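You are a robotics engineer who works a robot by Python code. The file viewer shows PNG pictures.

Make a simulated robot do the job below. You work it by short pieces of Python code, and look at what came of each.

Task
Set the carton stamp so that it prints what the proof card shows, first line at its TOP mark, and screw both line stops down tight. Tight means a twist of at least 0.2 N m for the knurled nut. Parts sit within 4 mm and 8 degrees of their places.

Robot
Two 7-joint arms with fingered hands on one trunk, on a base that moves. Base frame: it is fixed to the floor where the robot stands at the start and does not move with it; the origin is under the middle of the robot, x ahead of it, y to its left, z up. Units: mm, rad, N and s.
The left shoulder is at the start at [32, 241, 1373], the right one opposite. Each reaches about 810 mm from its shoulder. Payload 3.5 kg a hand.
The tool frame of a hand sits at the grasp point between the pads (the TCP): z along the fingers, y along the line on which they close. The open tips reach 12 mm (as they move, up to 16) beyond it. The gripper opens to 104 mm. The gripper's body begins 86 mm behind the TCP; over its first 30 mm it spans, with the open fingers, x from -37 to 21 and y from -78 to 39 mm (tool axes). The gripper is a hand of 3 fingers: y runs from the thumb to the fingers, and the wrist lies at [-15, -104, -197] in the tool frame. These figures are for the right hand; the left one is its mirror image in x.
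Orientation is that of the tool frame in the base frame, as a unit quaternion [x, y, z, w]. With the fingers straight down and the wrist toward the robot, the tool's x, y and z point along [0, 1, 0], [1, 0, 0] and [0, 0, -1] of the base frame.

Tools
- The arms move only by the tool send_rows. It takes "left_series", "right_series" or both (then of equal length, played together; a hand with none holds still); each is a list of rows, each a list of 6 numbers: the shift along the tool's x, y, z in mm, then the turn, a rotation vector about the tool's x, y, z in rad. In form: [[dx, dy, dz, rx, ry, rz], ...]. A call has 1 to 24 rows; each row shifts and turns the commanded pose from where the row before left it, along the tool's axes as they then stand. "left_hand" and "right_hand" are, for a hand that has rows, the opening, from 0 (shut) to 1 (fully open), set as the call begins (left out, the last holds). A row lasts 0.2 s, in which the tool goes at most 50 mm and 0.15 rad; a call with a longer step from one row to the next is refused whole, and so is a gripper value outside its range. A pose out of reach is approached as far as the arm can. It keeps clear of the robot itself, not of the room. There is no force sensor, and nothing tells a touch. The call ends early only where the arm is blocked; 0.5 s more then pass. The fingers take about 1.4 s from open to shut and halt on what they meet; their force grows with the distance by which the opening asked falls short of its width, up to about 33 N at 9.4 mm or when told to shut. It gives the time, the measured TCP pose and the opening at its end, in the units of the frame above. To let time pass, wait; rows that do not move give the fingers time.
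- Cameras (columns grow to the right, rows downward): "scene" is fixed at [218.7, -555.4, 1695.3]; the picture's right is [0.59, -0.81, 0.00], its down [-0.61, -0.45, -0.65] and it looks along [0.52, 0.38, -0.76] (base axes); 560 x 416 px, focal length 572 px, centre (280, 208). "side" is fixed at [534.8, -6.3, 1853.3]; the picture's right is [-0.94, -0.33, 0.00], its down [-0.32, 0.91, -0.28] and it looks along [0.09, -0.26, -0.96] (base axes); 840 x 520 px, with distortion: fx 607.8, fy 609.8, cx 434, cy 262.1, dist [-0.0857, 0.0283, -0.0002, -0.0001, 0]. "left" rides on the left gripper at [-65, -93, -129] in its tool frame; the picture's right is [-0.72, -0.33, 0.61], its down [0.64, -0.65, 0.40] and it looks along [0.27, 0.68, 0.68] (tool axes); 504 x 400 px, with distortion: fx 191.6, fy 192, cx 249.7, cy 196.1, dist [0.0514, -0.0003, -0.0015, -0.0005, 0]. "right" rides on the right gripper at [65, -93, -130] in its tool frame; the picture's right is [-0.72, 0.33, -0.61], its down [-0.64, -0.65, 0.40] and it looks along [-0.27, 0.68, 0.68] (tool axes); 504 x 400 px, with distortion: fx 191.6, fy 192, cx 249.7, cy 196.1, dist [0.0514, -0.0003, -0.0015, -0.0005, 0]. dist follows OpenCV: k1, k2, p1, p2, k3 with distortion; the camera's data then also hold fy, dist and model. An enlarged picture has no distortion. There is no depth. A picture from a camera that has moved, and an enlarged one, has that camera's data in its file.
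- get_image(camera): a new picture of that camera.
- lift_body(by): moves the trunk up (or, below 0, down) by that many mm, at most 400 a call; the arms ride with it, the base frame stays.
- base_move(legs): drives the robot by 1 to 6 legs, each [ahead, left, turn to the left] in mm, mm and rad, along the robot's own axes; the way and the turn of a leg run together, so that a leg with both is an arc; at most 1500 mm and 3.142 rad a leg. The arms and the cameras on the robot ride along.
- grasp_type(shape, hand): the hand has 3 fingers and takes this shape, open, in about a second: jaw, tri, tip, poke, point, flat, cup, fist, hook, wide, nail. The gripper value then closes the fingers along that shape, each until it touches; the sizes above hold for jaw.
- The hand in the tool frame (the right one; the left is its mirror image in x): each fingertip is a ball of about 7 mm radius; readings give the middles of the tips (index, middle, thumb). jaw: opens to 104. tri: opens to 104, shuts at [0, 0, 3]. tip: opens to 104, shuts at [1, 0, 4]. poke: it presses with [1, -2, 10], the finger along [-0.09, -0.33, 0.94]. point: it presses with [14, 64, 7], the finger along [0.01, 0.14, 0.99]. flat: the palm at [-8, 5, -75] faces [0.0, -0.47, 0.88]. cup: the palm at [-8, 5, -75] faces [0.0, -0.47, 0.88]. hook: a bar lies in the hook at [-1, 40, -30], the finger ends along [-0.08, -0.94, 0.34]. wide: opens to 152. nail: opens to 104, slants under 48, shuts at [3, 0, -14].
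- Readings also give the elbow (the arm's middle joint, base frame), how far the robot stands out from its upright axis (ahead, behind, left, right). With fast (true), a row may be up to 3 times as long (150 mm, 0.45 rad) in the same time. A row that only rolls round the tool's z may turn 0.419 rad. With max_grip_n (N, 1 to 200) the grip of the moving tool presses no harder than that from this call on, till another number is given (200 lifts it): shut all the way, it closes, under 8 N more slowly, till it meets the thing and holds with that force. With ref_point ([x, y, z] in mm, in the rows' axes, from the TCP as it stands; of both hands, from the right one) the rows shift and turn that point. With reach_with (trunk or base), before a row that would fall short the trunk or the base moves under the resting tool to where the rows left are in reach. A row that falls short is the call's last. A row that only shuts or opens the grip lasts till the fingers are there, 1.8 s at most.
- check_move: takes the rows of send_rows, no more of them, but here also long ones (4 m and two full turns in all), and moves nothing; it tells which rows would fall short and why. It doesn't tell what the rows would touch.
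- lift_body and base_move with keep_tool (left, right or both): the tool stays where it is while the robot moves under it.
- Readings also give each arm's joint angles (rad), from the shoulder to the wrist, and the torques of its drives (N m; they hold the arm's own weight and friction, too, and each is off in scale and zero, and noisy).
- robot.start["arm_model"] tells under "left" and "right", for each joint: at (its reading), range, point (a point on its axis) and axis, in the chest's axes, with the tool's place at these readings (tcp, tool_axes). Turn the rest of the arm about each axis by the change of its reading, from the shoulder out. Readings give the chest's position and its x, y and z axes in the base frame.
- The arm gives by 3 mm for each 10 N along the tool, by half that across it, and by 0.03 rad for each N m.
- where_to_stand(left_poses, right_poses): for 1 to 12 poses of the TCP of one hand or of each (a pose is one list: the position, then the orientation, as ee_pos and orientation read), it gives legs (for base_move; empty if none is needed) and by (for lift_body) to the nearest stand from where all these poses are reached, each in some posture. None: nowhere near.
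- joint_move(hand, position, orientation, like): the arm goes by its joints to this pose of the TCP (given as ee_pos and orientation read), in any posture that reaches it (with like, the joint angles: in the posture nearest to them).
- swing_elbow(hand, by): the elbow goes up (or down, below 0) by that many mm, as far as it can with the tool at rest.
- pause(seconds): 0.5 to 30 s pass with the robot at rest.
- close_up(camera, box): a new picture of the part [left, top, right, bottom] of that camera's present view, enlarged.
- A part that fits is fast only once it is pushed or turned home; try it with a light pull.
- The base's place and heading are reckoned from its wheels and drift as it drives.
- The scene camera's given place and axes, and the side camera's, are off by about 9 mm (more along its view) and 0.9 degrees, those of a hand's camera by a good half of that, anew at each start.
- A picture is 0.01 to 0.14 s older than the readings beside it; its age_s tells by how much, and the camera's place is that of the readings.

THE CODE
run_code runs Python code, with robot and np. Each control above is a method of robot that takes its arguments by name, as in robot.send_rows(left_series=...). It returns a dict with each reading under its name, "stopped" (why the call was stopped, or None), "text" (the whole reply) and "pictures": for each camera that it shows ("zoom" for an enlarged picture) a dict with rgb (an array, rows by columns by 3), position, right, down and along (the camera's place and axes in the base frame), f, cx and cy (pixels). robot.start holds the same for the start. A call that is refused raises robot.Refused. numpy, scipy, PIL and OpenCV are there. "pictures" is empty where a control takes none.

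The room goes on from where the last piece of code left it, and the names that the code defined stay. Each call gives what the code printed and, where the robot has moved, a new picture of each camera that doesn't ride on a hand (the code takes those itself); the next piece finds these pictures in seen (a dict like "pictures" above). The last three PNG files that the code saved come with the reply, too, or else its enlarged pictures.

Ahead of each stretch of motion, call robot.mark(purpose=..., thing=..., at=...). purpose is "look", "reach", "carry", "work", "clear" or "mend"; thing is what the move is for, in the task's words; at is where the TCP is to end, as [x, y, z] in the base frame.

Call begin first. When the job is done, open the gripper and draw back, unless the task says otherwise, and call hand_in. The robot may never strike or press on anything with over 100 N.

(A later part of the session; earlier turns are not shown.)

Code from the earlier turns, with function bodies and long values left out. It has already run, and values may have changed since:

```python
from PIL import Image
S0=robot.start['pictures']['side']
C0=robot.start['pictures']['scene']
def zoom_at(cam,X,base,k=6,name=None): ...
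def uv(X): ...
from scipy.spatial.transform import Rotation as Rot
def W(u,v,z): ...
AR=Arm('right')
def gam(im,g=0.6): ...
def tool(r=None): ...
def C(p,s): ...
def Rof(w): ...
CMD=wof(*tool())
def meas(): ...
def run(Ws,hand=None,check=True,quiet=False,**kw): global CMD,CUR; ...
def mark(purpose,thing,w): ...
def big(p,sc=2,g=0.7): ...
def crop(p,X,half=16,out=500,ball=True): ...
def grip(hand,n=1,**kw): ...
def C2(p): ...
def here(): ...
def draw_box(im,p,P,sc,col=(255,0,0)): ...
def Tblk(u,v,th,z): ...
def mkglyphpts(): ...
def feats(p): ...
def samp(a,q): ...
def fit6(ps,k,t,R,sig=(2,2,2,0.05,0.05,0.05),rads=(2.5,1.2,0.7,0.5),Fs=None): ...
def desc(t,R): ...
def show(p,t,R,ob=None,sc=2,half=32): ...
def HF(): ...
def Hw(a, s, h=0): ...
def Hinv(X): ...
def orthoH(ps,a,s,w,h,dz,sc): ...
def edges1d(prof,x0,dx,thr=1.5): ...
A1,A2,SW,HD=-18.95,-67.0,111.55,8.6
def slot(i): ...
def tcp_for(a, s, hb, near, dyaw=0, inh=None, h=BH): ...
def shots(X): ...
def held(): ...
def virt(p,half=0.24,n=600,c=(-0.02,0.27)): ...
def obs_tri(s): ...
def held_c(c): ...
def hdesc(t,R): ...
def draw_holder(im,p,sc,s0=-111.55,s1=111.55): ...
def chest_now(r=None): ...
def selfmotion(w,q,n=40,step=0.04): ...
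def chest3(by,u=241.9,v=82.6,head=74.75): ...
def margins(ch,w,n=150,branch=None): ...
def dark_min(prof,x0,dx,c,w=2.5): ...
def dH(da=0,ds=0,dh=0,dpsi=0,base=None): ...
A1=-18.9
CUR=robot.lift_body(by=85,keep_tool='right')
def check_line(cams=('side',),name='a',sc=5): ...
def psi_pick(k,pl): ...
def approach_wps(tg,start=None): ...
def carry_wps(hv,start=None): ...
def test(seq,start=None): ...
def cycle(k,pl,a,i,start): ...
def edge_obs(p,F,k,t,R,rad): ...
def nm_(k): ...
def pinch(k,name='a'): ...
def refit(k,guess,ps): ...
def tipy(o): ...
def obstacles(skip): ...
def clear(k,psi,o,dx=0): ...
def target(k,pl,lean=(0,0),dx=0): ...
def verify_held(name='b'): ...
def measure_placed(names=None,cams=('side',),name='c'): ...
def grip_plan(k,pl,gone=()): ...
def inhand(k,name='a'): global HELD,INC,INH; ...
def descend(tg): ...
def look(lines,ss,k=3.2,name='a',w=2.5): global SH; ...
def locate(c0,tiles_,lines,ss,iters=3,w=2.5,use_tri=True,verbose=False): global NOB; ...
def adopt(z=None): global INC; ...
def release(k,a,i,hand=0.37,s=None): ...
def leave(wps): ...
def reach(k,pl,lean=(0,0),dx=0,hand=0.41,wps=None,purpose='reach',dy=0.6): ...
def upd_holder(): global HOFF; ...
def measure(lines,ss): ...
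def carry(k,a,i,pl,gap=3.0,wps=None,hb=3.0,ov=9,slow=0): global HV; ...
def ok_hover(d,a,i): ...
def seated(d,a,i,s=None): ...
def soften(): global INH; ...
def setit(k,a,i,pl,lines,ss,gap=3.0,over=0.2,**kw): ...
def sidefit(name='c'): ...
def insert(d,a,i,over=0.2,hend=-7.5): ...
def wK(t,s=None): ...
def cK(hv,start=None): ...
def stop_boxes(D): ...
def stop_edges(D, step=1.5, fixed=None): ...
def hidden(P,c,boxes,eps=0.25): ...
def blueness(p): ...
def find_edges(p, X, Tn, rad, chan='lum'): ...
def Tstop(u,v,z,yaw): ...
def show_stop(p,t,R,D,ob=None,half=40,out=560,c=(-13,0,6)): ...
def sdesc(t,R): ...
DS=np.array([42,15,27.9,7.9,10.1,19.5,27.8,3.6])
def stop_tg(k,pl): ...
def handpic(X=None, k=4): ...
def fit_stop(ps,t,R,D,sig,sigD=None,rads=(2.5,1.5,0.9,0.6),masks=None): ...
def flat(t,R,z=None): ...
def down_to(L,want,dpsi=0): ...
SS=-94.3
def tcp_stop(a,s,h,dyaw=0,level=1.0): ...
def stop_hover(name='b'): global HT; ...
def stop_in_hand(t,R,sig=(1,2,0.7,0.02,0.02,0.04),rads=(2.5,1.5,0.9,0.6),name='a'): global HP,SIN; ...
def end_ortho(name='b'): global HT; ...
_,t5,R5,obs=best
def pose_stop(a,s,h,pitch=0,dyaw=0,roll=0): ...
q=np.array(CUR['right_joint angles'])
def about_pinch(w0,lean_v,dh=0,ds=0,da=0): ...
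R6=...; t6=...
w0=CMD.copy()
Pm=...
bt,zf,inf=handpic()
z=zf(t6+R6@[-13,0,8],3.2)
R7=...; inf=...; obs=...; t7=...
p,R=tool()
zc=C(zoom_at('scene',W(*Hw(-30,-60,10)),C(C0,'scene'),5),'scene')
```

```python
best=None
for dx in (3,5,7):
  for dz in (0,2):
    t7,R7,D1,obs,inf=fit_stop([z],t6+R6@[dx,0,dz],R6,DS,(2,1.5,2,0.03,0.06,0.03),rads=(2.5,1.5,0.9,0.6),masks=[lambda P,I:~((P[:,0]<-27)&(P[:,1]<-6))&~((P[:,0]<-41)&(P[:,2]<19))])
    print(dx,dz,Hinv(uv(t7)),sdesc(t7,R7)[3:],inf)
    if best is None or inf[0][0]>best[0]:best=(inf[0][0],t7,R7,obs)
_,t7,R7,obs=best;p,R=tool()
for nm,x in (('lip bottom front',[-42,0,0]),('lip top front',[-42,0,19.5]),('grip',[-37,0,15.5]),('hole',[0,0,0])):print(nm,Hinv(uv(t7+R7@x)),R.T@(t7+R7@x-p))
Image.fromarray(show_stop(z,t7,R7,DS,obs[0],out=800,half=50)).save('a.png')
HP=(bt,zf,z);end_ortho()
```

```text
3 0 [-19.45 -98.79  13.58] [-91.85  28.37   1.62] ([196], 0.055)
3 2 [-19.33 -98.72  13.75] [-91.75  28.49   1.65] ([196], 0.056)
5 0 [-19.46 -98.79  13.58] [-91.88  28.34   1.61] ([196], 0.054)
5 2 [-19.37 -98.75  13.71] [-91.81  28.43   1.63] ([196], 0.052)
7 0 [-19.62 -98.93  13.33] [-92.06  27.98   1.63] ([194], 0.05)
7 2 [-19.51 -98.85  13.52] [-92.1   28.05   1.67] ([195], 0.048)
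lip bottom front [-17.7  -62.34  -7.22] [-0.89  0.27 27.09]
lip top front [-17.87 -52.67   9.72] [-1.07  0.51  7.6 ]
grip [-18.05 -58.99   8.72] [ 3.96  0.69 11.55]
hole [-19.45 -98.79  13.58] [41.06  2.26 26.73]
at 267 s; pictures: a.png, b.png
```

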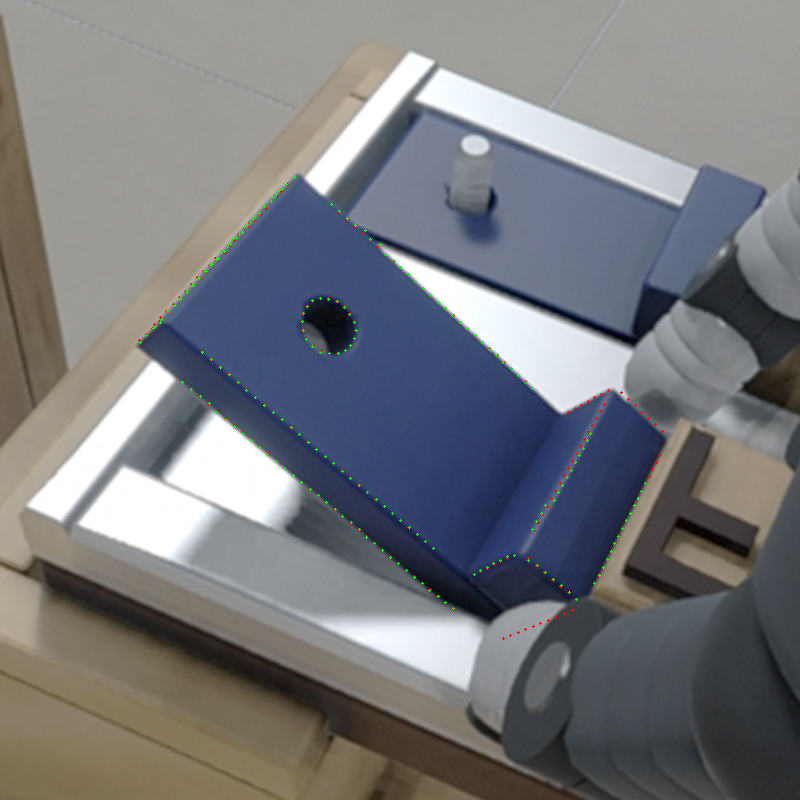

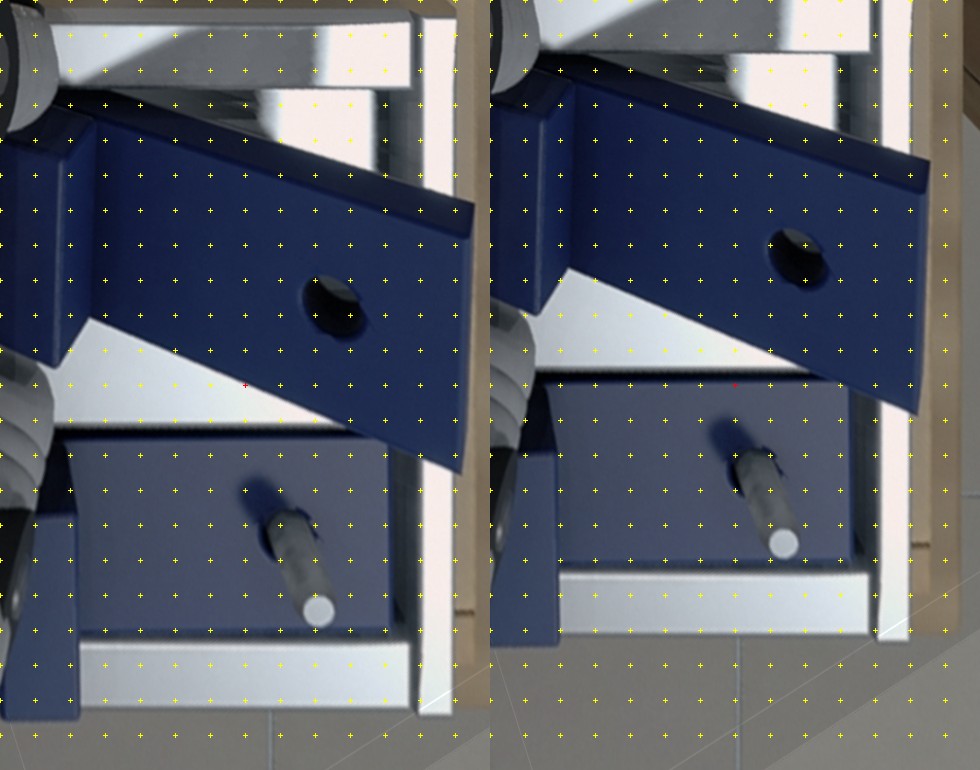

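```python
run([dH(-0.2,-2.6,-0.2),dH(-0.3,-3.8,-0.4)])
bt,zf,inf=handpic();z=zf(t7+R7@[-13,0,8],3.2)
MK=[lambda P,I:~((P[:,0]<-27)&(P[:,1]<-6))&~((P[:,0]<-41)&(P[:,2]<19))]
t8,R8,D1,obs,inf=fit_stop([z],t7,R7,DS,(2,1.5,2,0.02,0.02,0.02),rads=(2.5,1.5,0.9,0.6),masks=MK)
p,R=tool();G=R.T@(t8+R8@[-37,0,15.5]-p);print(G,inf)
Image.fromarray(show_stop(z,t8,R8,DS,obs[0],out=800,half=50)).save('b.png')
if abs(G[0]-0.5)>1.8 or G[2]>10.6 or inf[0][0]<150:raise RuntimeError('off')
grip(0.0,max_grip_n=24)
bt,zf,inf=handpic();z=zf(t8+R8@[-13,0,8],3.2)
t9,R9,D1,obs,inf=fit_stop([z],t8,R8,DS,(1.5,1.5,1.5,0.04,0.05,0.04),rads=(2.5,1.5,0.9,0.6),masks=MK)
p,R=tool();print(R.T@(t9+R9@[-37,0,15.5]-p),inf,Hinv(uv(t9)),sdesc(t9,R9)[3:]);SIN=(R.T@(t9-p),R.T@R9)
Image.fromarray(show_stop(z,t9,R9,DS,obs[0],out=800,half=50)).save('a.png')
```

```text
t268.1 n 2 at [ 766.38 -141.01  896.1   181.17   -0.24   29.2 ] err [ 2.22  0.79 -0.07  0.08 -0.24  0.2 ] w 32.3 [0.5, 22.9, 3.4] [-0.3, -24.5, 3.5]
[ 0.29 -0.21  8.78] ([196], 0.052)
t268.8 n 1 at [ 764.23 -143.16  896.1   181.17    0.23   29.32] err [ 0.07 -1.35 -0.07  0.08  0.23  0.32] w 24.0 [-0.1, 16.5, 5.4] [-0.3, -24.5, 3.5]
[-0.07 -1.83  8.63] ([192], 0.055) [-20.09 -98.78  13.32] [-91.75  27.96   1.24]
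at 269 s; pictures: scene, side, b.png, a.png
```

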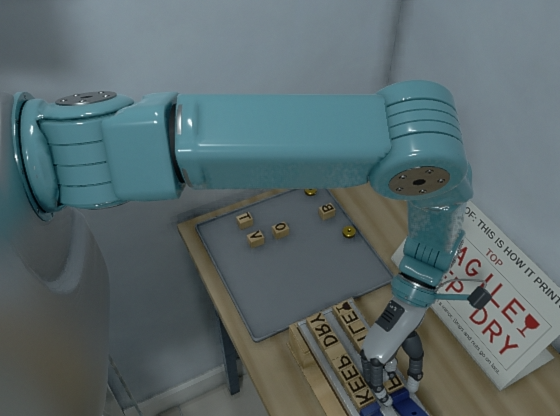

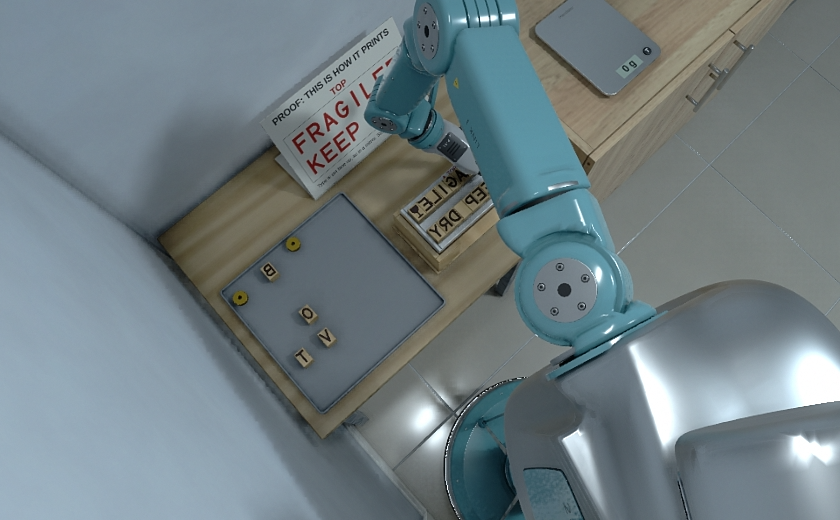

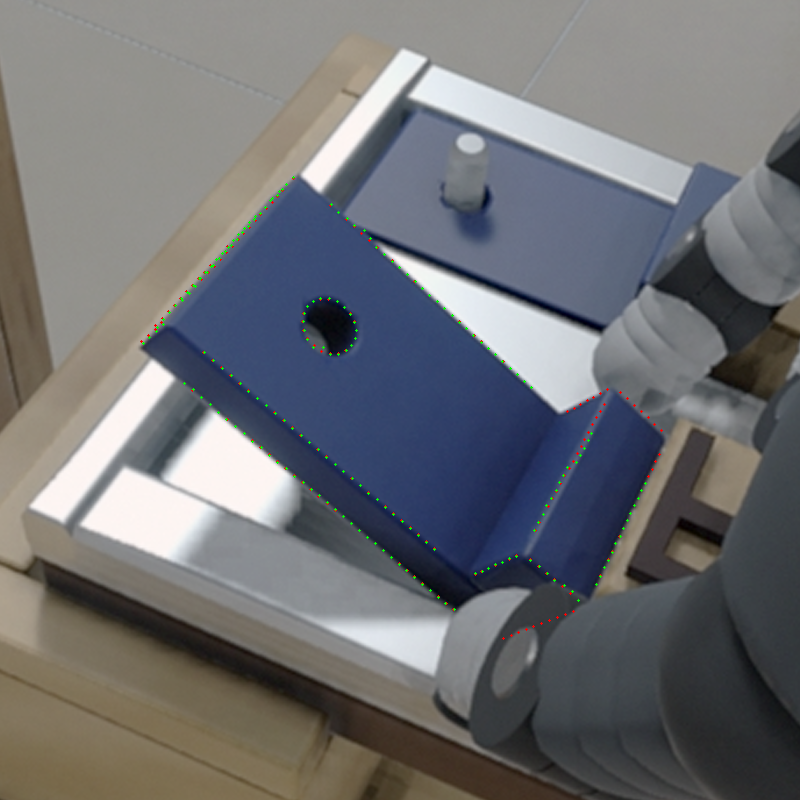

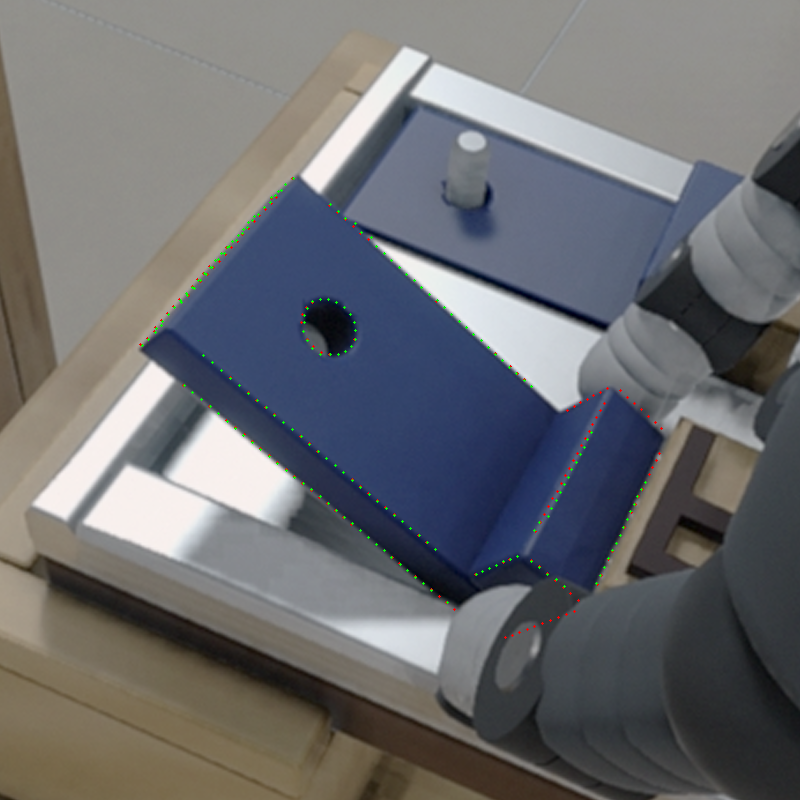

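```python
run([dH(0,0,1.3),dH(0,0,1.3)],hand=0.0,check=False)
bt,zf,inf=handpic();z=zf(t8+R8@[-13,0,8],3.2)
t9,R9,D1,obs,inf=fit_stop([z],t9,R9,DS,(1.5,1.5,1.5,0.04,0.05,0.04),rads=(2.5,1.5,0.9,0.6),masks=MK)
p,R=tool();print(R.T@(t9+R9@[-37,0,15.5]-p),inf,Hinv(uv(t9)),sdesc(t9,R9)[3:]);SIN=(R.T@(t9-p),R.T@R9)
Image.fromarray(show_stop(z,t9,R9,DS,obs[0],out=800,half=50)).save('a.png')
zc=C(zoom_at('scene',W(*Hw(-30,-60,10)),C(C0,'scene'),6),'scene');Image.fromarray(big(zc,1.6)).save('c.png')
```

```text
t269.7 n 2 at [ 765.96 -142.14  895.9   181.07    0.     29.35] err [ 1.8  -0.33 -1.57 -0.02  0.    0.35] w 21.5 [-0.2, 15.9, 3.4] [0.5, -22.4, 3.2]
[ 0.23 -2.23  7.73] ([181], 0.047) [-17.43 -97.75  12.79] [-89.96  26.35  -1.26]
at 270 s; pictures: scene, side, a.png, c.png
```

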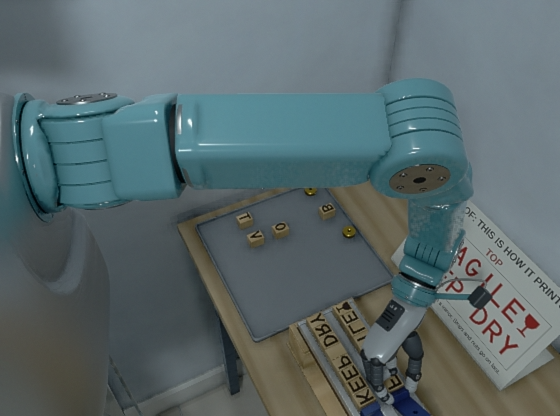

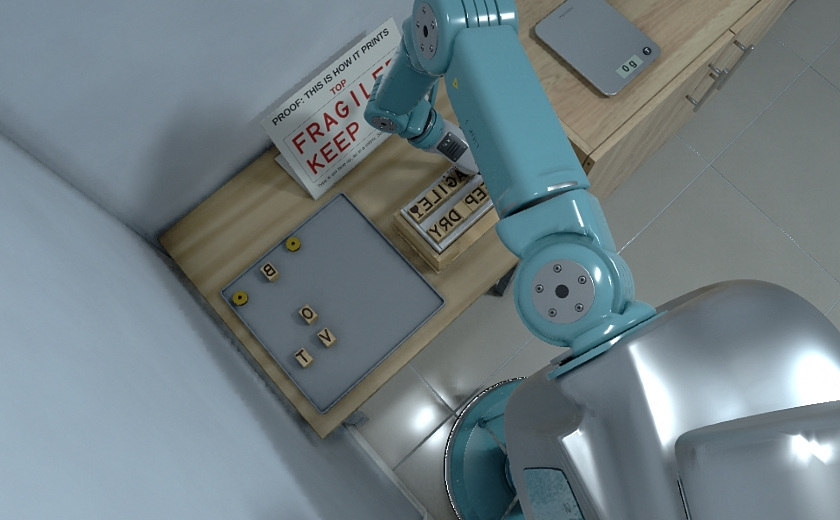

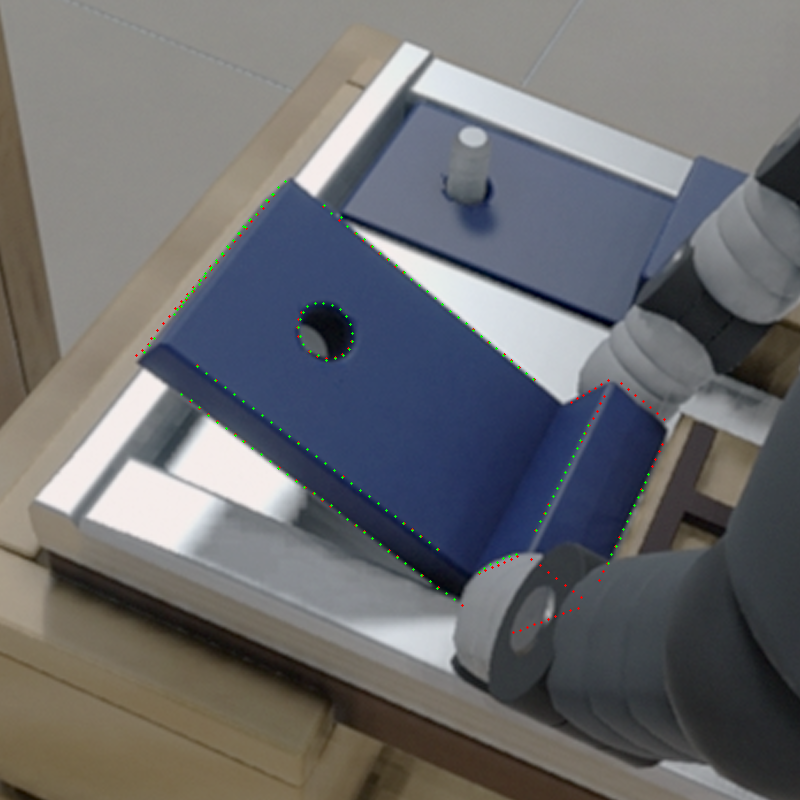

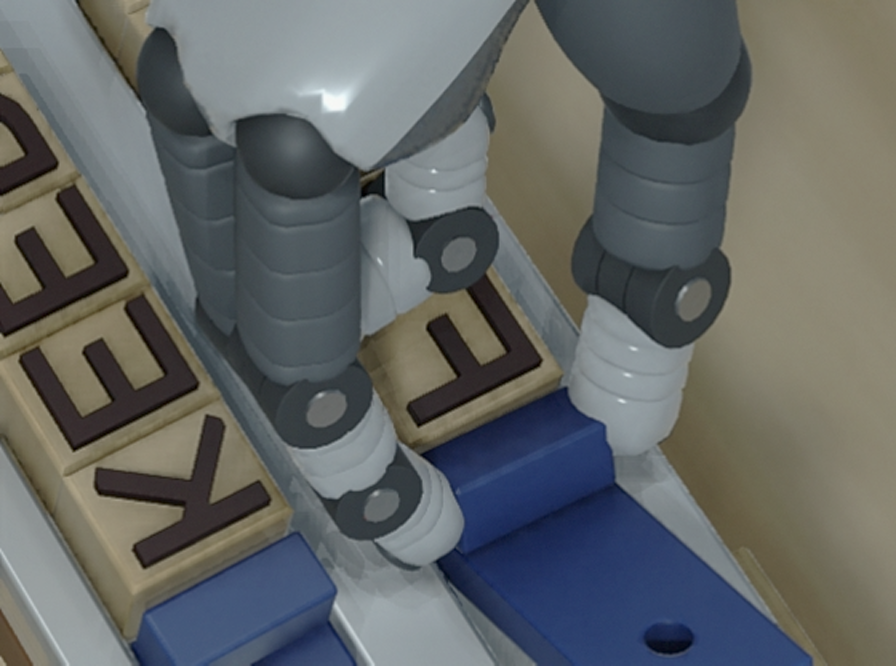

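```python
d=sdesc(t9,R9);c0=pose_stop(*Hinv(uv(t9)),np.degrees(np.arcsin(R9[2,0])),d[3]+90-HF()[1],np.degrees(np.arctan2(R9[2,1],R9[2,2])));print(c0,meas(),CMD)
e=np.array([-1.9,0.3,0.6,0,0,-0.2])
y0=d[3]+90-HF()[1];r0=np.degrees(np.arctan2(R9[2,1],R9[2,2]))
Pm=[pose_stop(-17.5,-98.7,17,27.2,y0,r0),pose_stop(-17.5,-99.5,20.5,26,y0,r0),pose_stop(-17.6,-99,21,20,y0*.7,r0*.7),pose_stop(-17.9,-97.8,19.5,13,y0*.4,r0*.4),pose_stop(-18.1,-96.3,17.5,6.5,0,0),pose_stop(-18.3,-95,16.2,2.5,0,0),pose_stop(-18.3,-94.7,15.6,1.5,0,0)]
Pm=np.array(Pm)+e;print(Pm.round(1));print(test(list(Pm)+[Pm[-1]-[0,0,22,0,0,0]]))
run(Pm)
p,R=tool();t4,R4=stop_in_hand(p+R@SIN[0],R@SIN[1],sig=(1,1,0.7,0.03,0.05,0.04),rads=(2,1.2,0.8,0.5))
d=sdesc(t4,R4);print('hole a,s,h',Hinv(uv(t4)),'yaw',d[3]+90-HF()[1],'pitch,roll',d[4:]);end_ortho()
zs=C(zoom_at('side',W(*Hw(-30,-60,10)),C(S0,'side'),6),'side');Image.fromarray(big(zs,1.2)).save('c.png');print(CUR['right_joint angles'])
```

```text
[ 765.47 -142.17  895.91  181.77   -0.19   29.34] [ 765.96 -142.14  895.9   181.07    0.     29.35] [ 764.16 -141.81  897.47  181.09   -0.     29.  ]
[[ 763.5 -142.8  900.9  181.8   -0.2   29. ]
 [ 763.6 -143.7  905.3  181.7   -0.2   27.8]
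 [ 763.3 -143.9  910.3  181.8   -0.6   21.8]
 [ 762.8 -144.1  914.   181.8   -1.    14.8]
 [ 762.2 -144.5  916.6  182.    -1.5    8.2]
 [ 762.  -144.6  918.   181.9   -1.5    4.2]
 [ 762.  -144.7  918.1  181.9   -1.5    3.2]]
ok
t271.4 n 7 at [ 763.6  -144.96  916.6   181.93   -1.68    3.5 ] err [ 1.6  -0.23 -1.5  -0.   -0.22  0.25] w 21.9 [-0.2, 15.9, 3.4] [0.5, -22.4, 3.2]
stop [ 767.53 -182.72  894.41  -88.49    1.06    0.76] ([159], 0.03) lip top in tool [ 0.31 -2.58  3.47] hole [36.42 -2.02 24.56]
hole a,s,h [-17.68 -94.4   14.68] yaw 0.6089846358640056 pitch,roll [1.06 0.76]
[1.201, 2.07, -2.344, 1.496, 2.26, -1.119, -2.95]
at 271 s; pictures: scene, side, a.png, b.png, c.png
```

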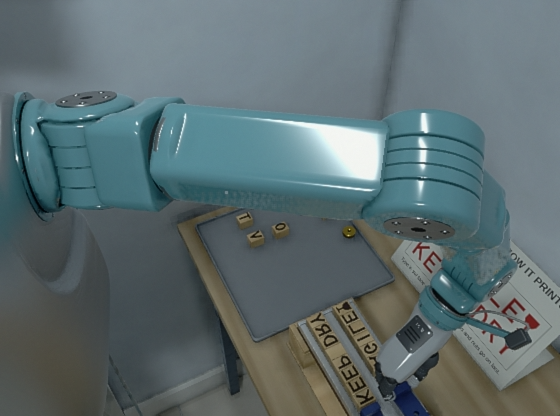

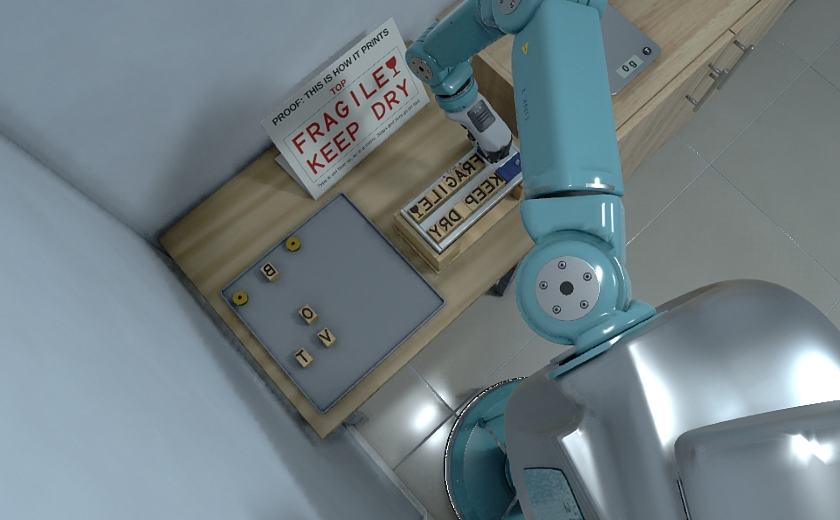

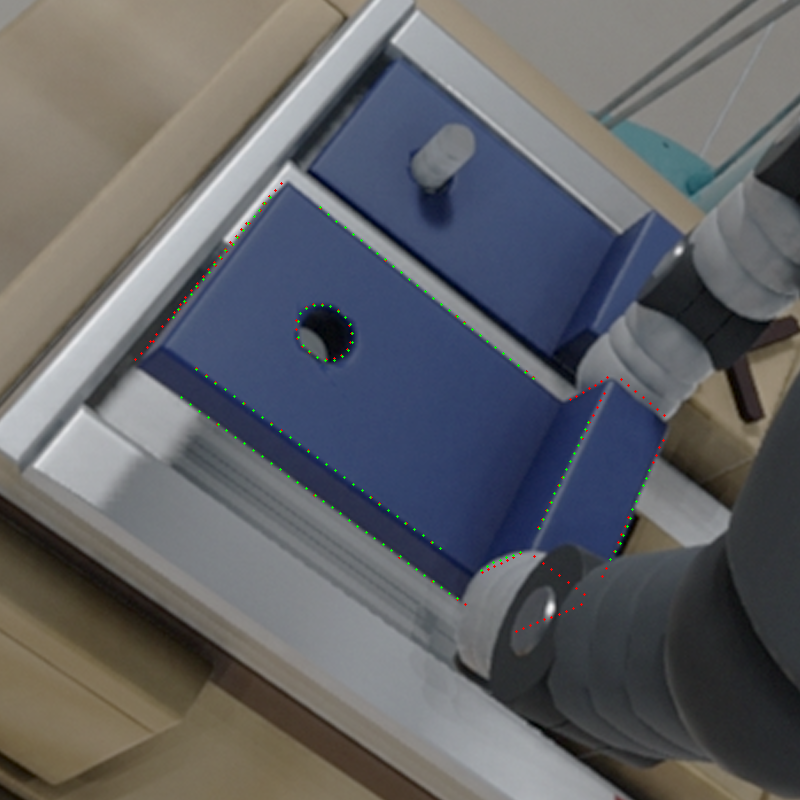

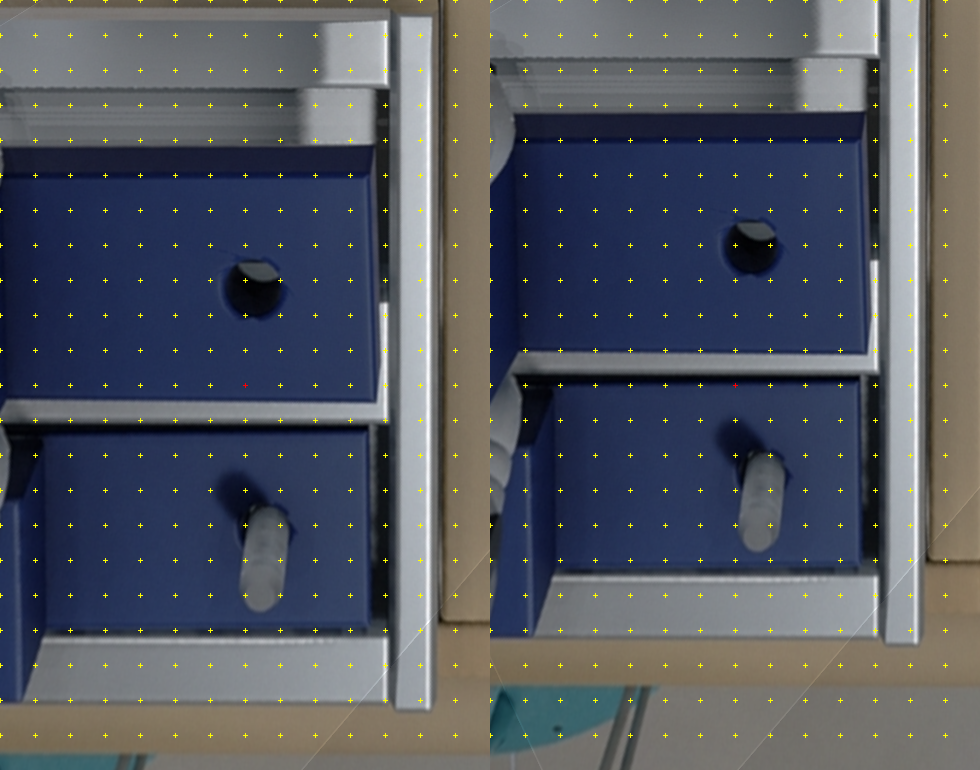

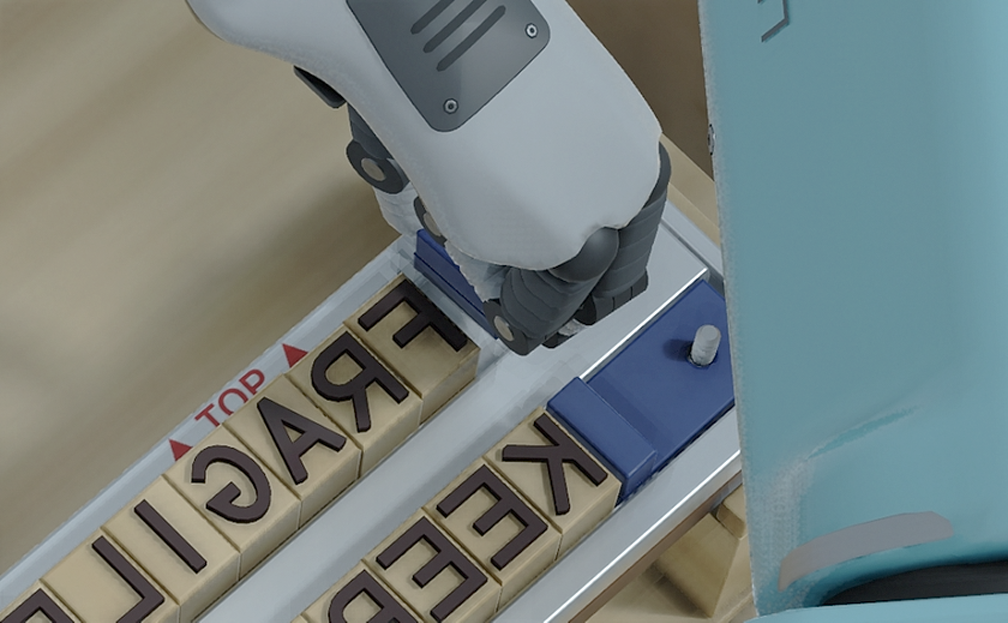

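```python
mark('carry','line stop',tcp_stop(A1,SS,-HD))
run([dH(0.3,1.1,-2.0,-0.4),dH(0.4,1.6,-3.9,-0.6)])
def chk():
    p,R=tool();t4,R4=stop_in_hand(p+R@SIN[0],R@SIN[1],sig=(0.5,0.5,0.4,0.015,0.04,0.02),rads=(1.3,0.8,0.5))
    d=sdesc(t4,R4);print('hole a,s,h',Hinv(uv(t4)),'yaw',d[3]+90-HF()[1],'pitch,roll',d[4:]);end_ortho()
    zz=HP[1](t4+[0,0,4],6);Image.fromarray(gam(crop(zz,t4+[0,0,4],8,640,False),0.8)).save('c.png');return t4,R4
t4,R4=chk()
```

```text
t272.1 n 2 at [ 764.16 -143.88  913.    181.46   -1.66    3.5 ] err [ 1.78 -0.75 -1.2   0.12 -0.21  0.26] w 21.9 [-0.2, 15.9, 3.4] [0.5, -22.4, 3.2]
stop [ 767.77 -181.63  890.78  -88.76    1.27    0.72] ([160], 0.048) lip top in tool [ 0.19 -2.45  3.64] hole [36.39 -2.01 24.58]
hole a,s,h [-17.42 -93.31  11.05] yaw 0.33461191187390793 pitch,roll [1.27 0.72]
at 272 s; pictures: scene, side, a.png, b.png, c.png
```

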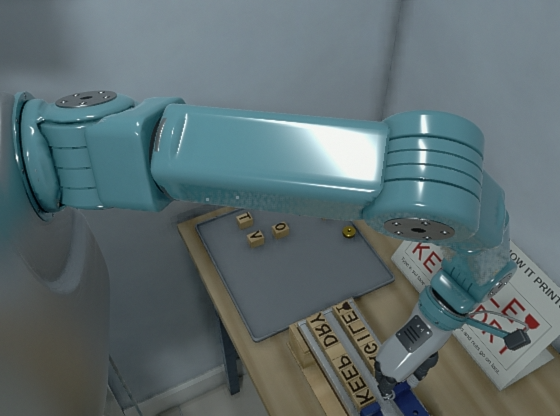

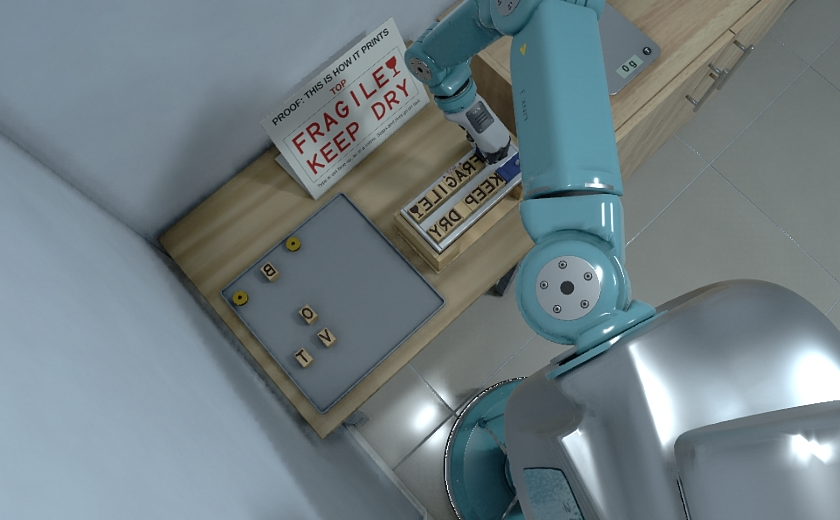

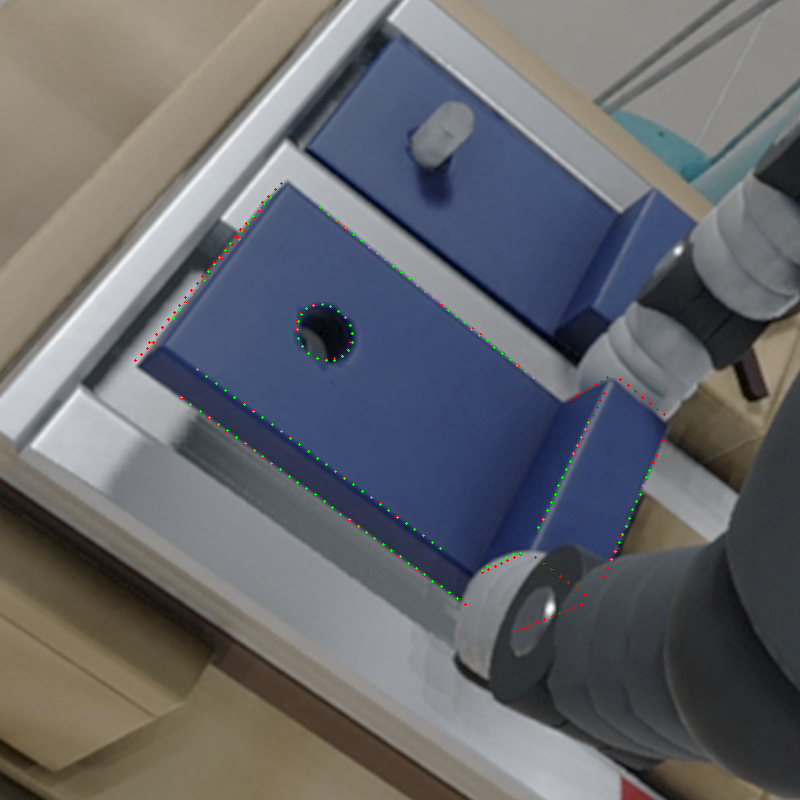

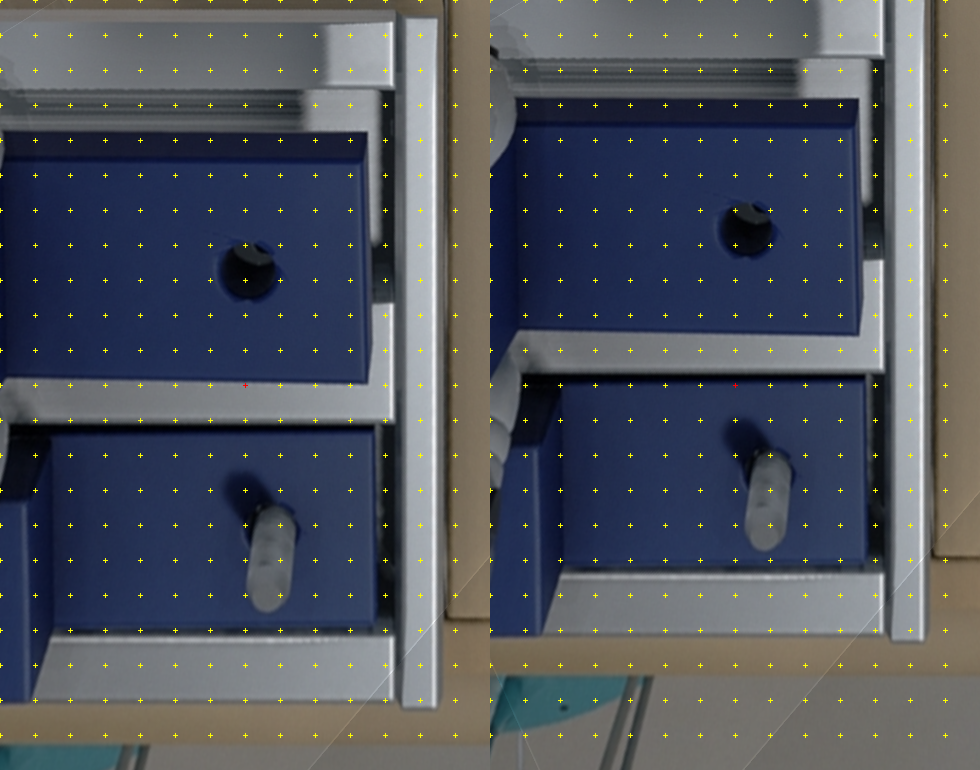

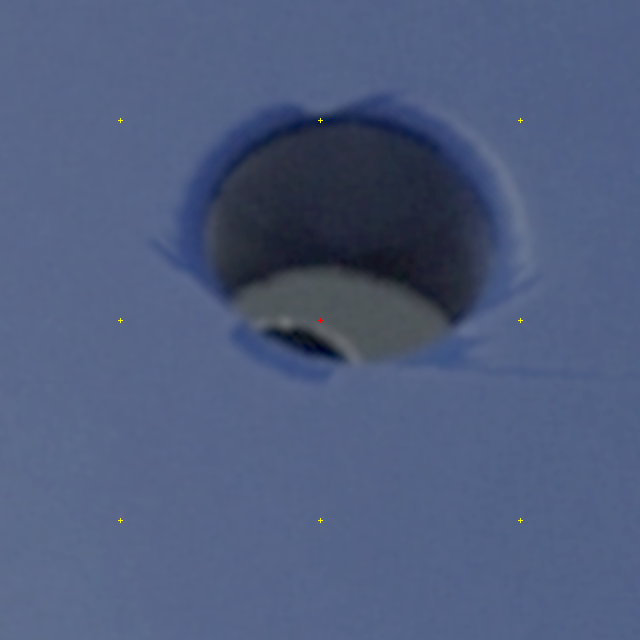

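```python
run([dH(-0.7,-1.0,-1.1,-0.2)])
t4,R4=chk()
```

```text
t272.4 n 1 at [ 764.1  -145.71  912.8   181.46   -1.66    3.5 ] err [ 2.42 -1.58 -0.3   0.32 -0.21  0.26] w 21.9 [-0.2, 15.9, 3.4] [0.5, -22.4, 3.2]
stop [ 767.77 -183.5   890.67  -89.09    0.71    0.82] ([160], 0.05) lip top in tool [ 0.44 -2.69  3.19] hole [36.43 -2.06 24.49]
hole a,s,h [-17.45 -95.18  10.94] yaw 0.012285664661704887 pitch,roll [0.71 0.82]
at 272 s; pictures: scene, side, a.png, b.png, c.png
```

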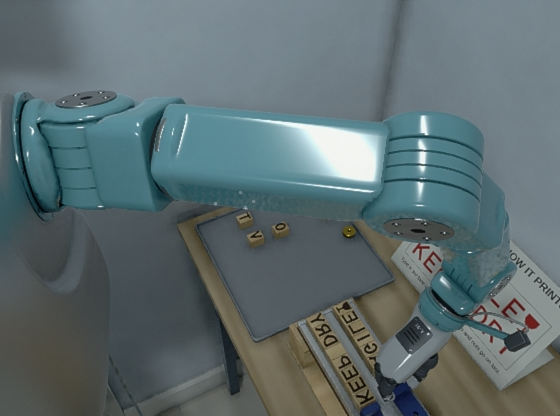

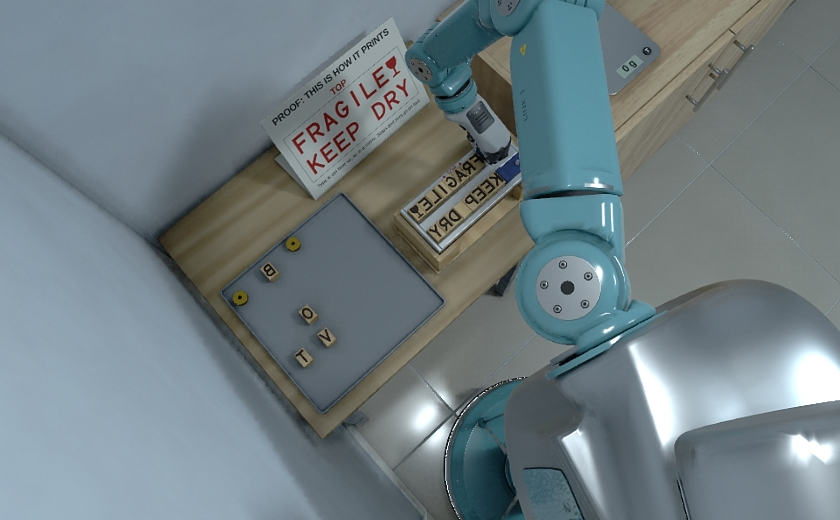

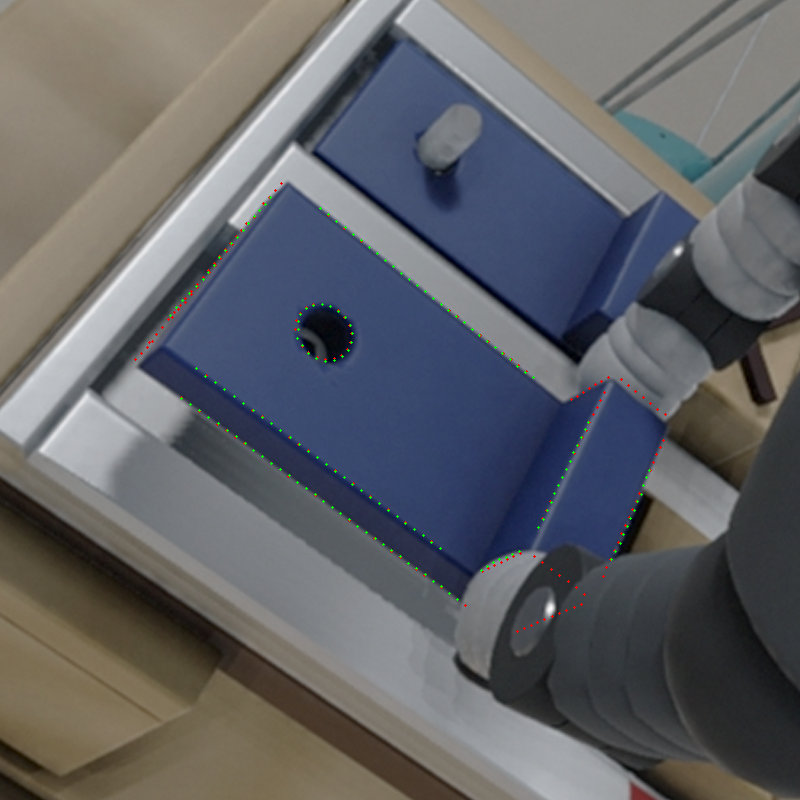

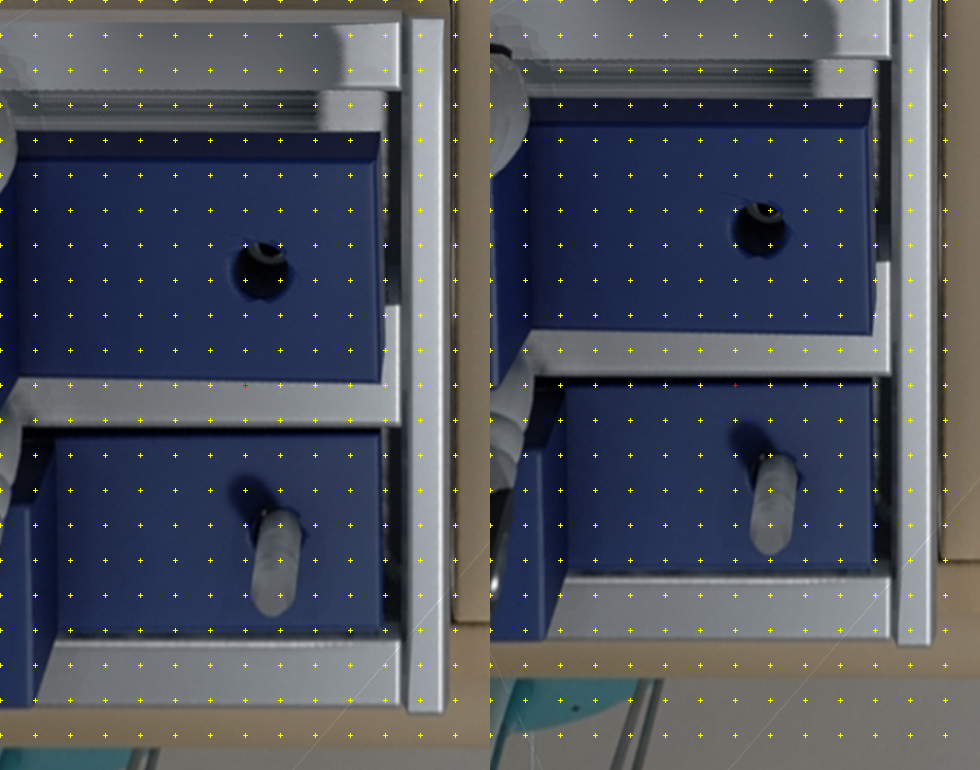

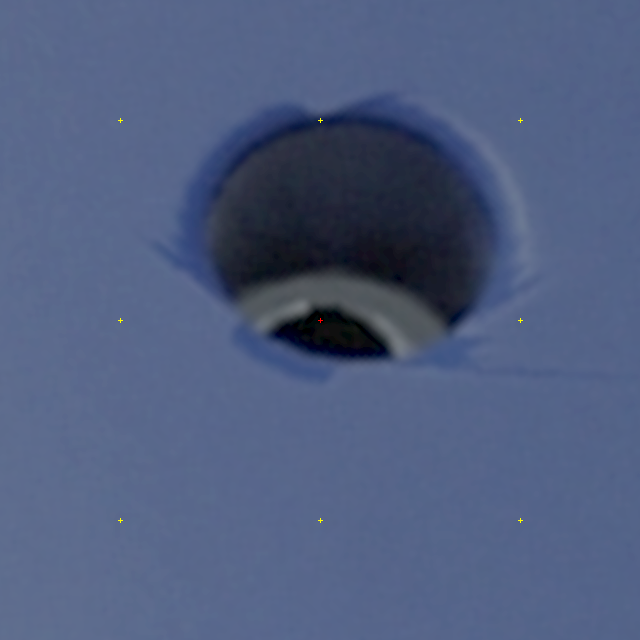

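```python
run([dH(-0.45,-0.1,-0.8),dH(-0.45,-0.1,-2.2),dH(-0.4,-0.1,-4.0)])
t4,R4=chk()
```

```text
t273.5 n 3 at [ 763.4  -143.94  909.4   181.46   -1.66    3.5 ] err [ 2.11  0.3   0.3   0.32 -0.21  0.26] w 21.9 [-0.2, 15.9, 3.4] [0.5, -22.4, 3.2]
stop [ 765.91 -181.73  888.04  -90.14    2.88    0.74] ([161], 0.057) lip top in tool [-0.31 -2.24  3.8 ] hole [36.45 -0.93 23.69]
hole a,s,h [-19.29 -93.38   8.31] yaw -1.0380788825106453 pitch,roll [2.88 0.74]
at 273 s; pictures: scene, side, a.png, b.png, c.png
```

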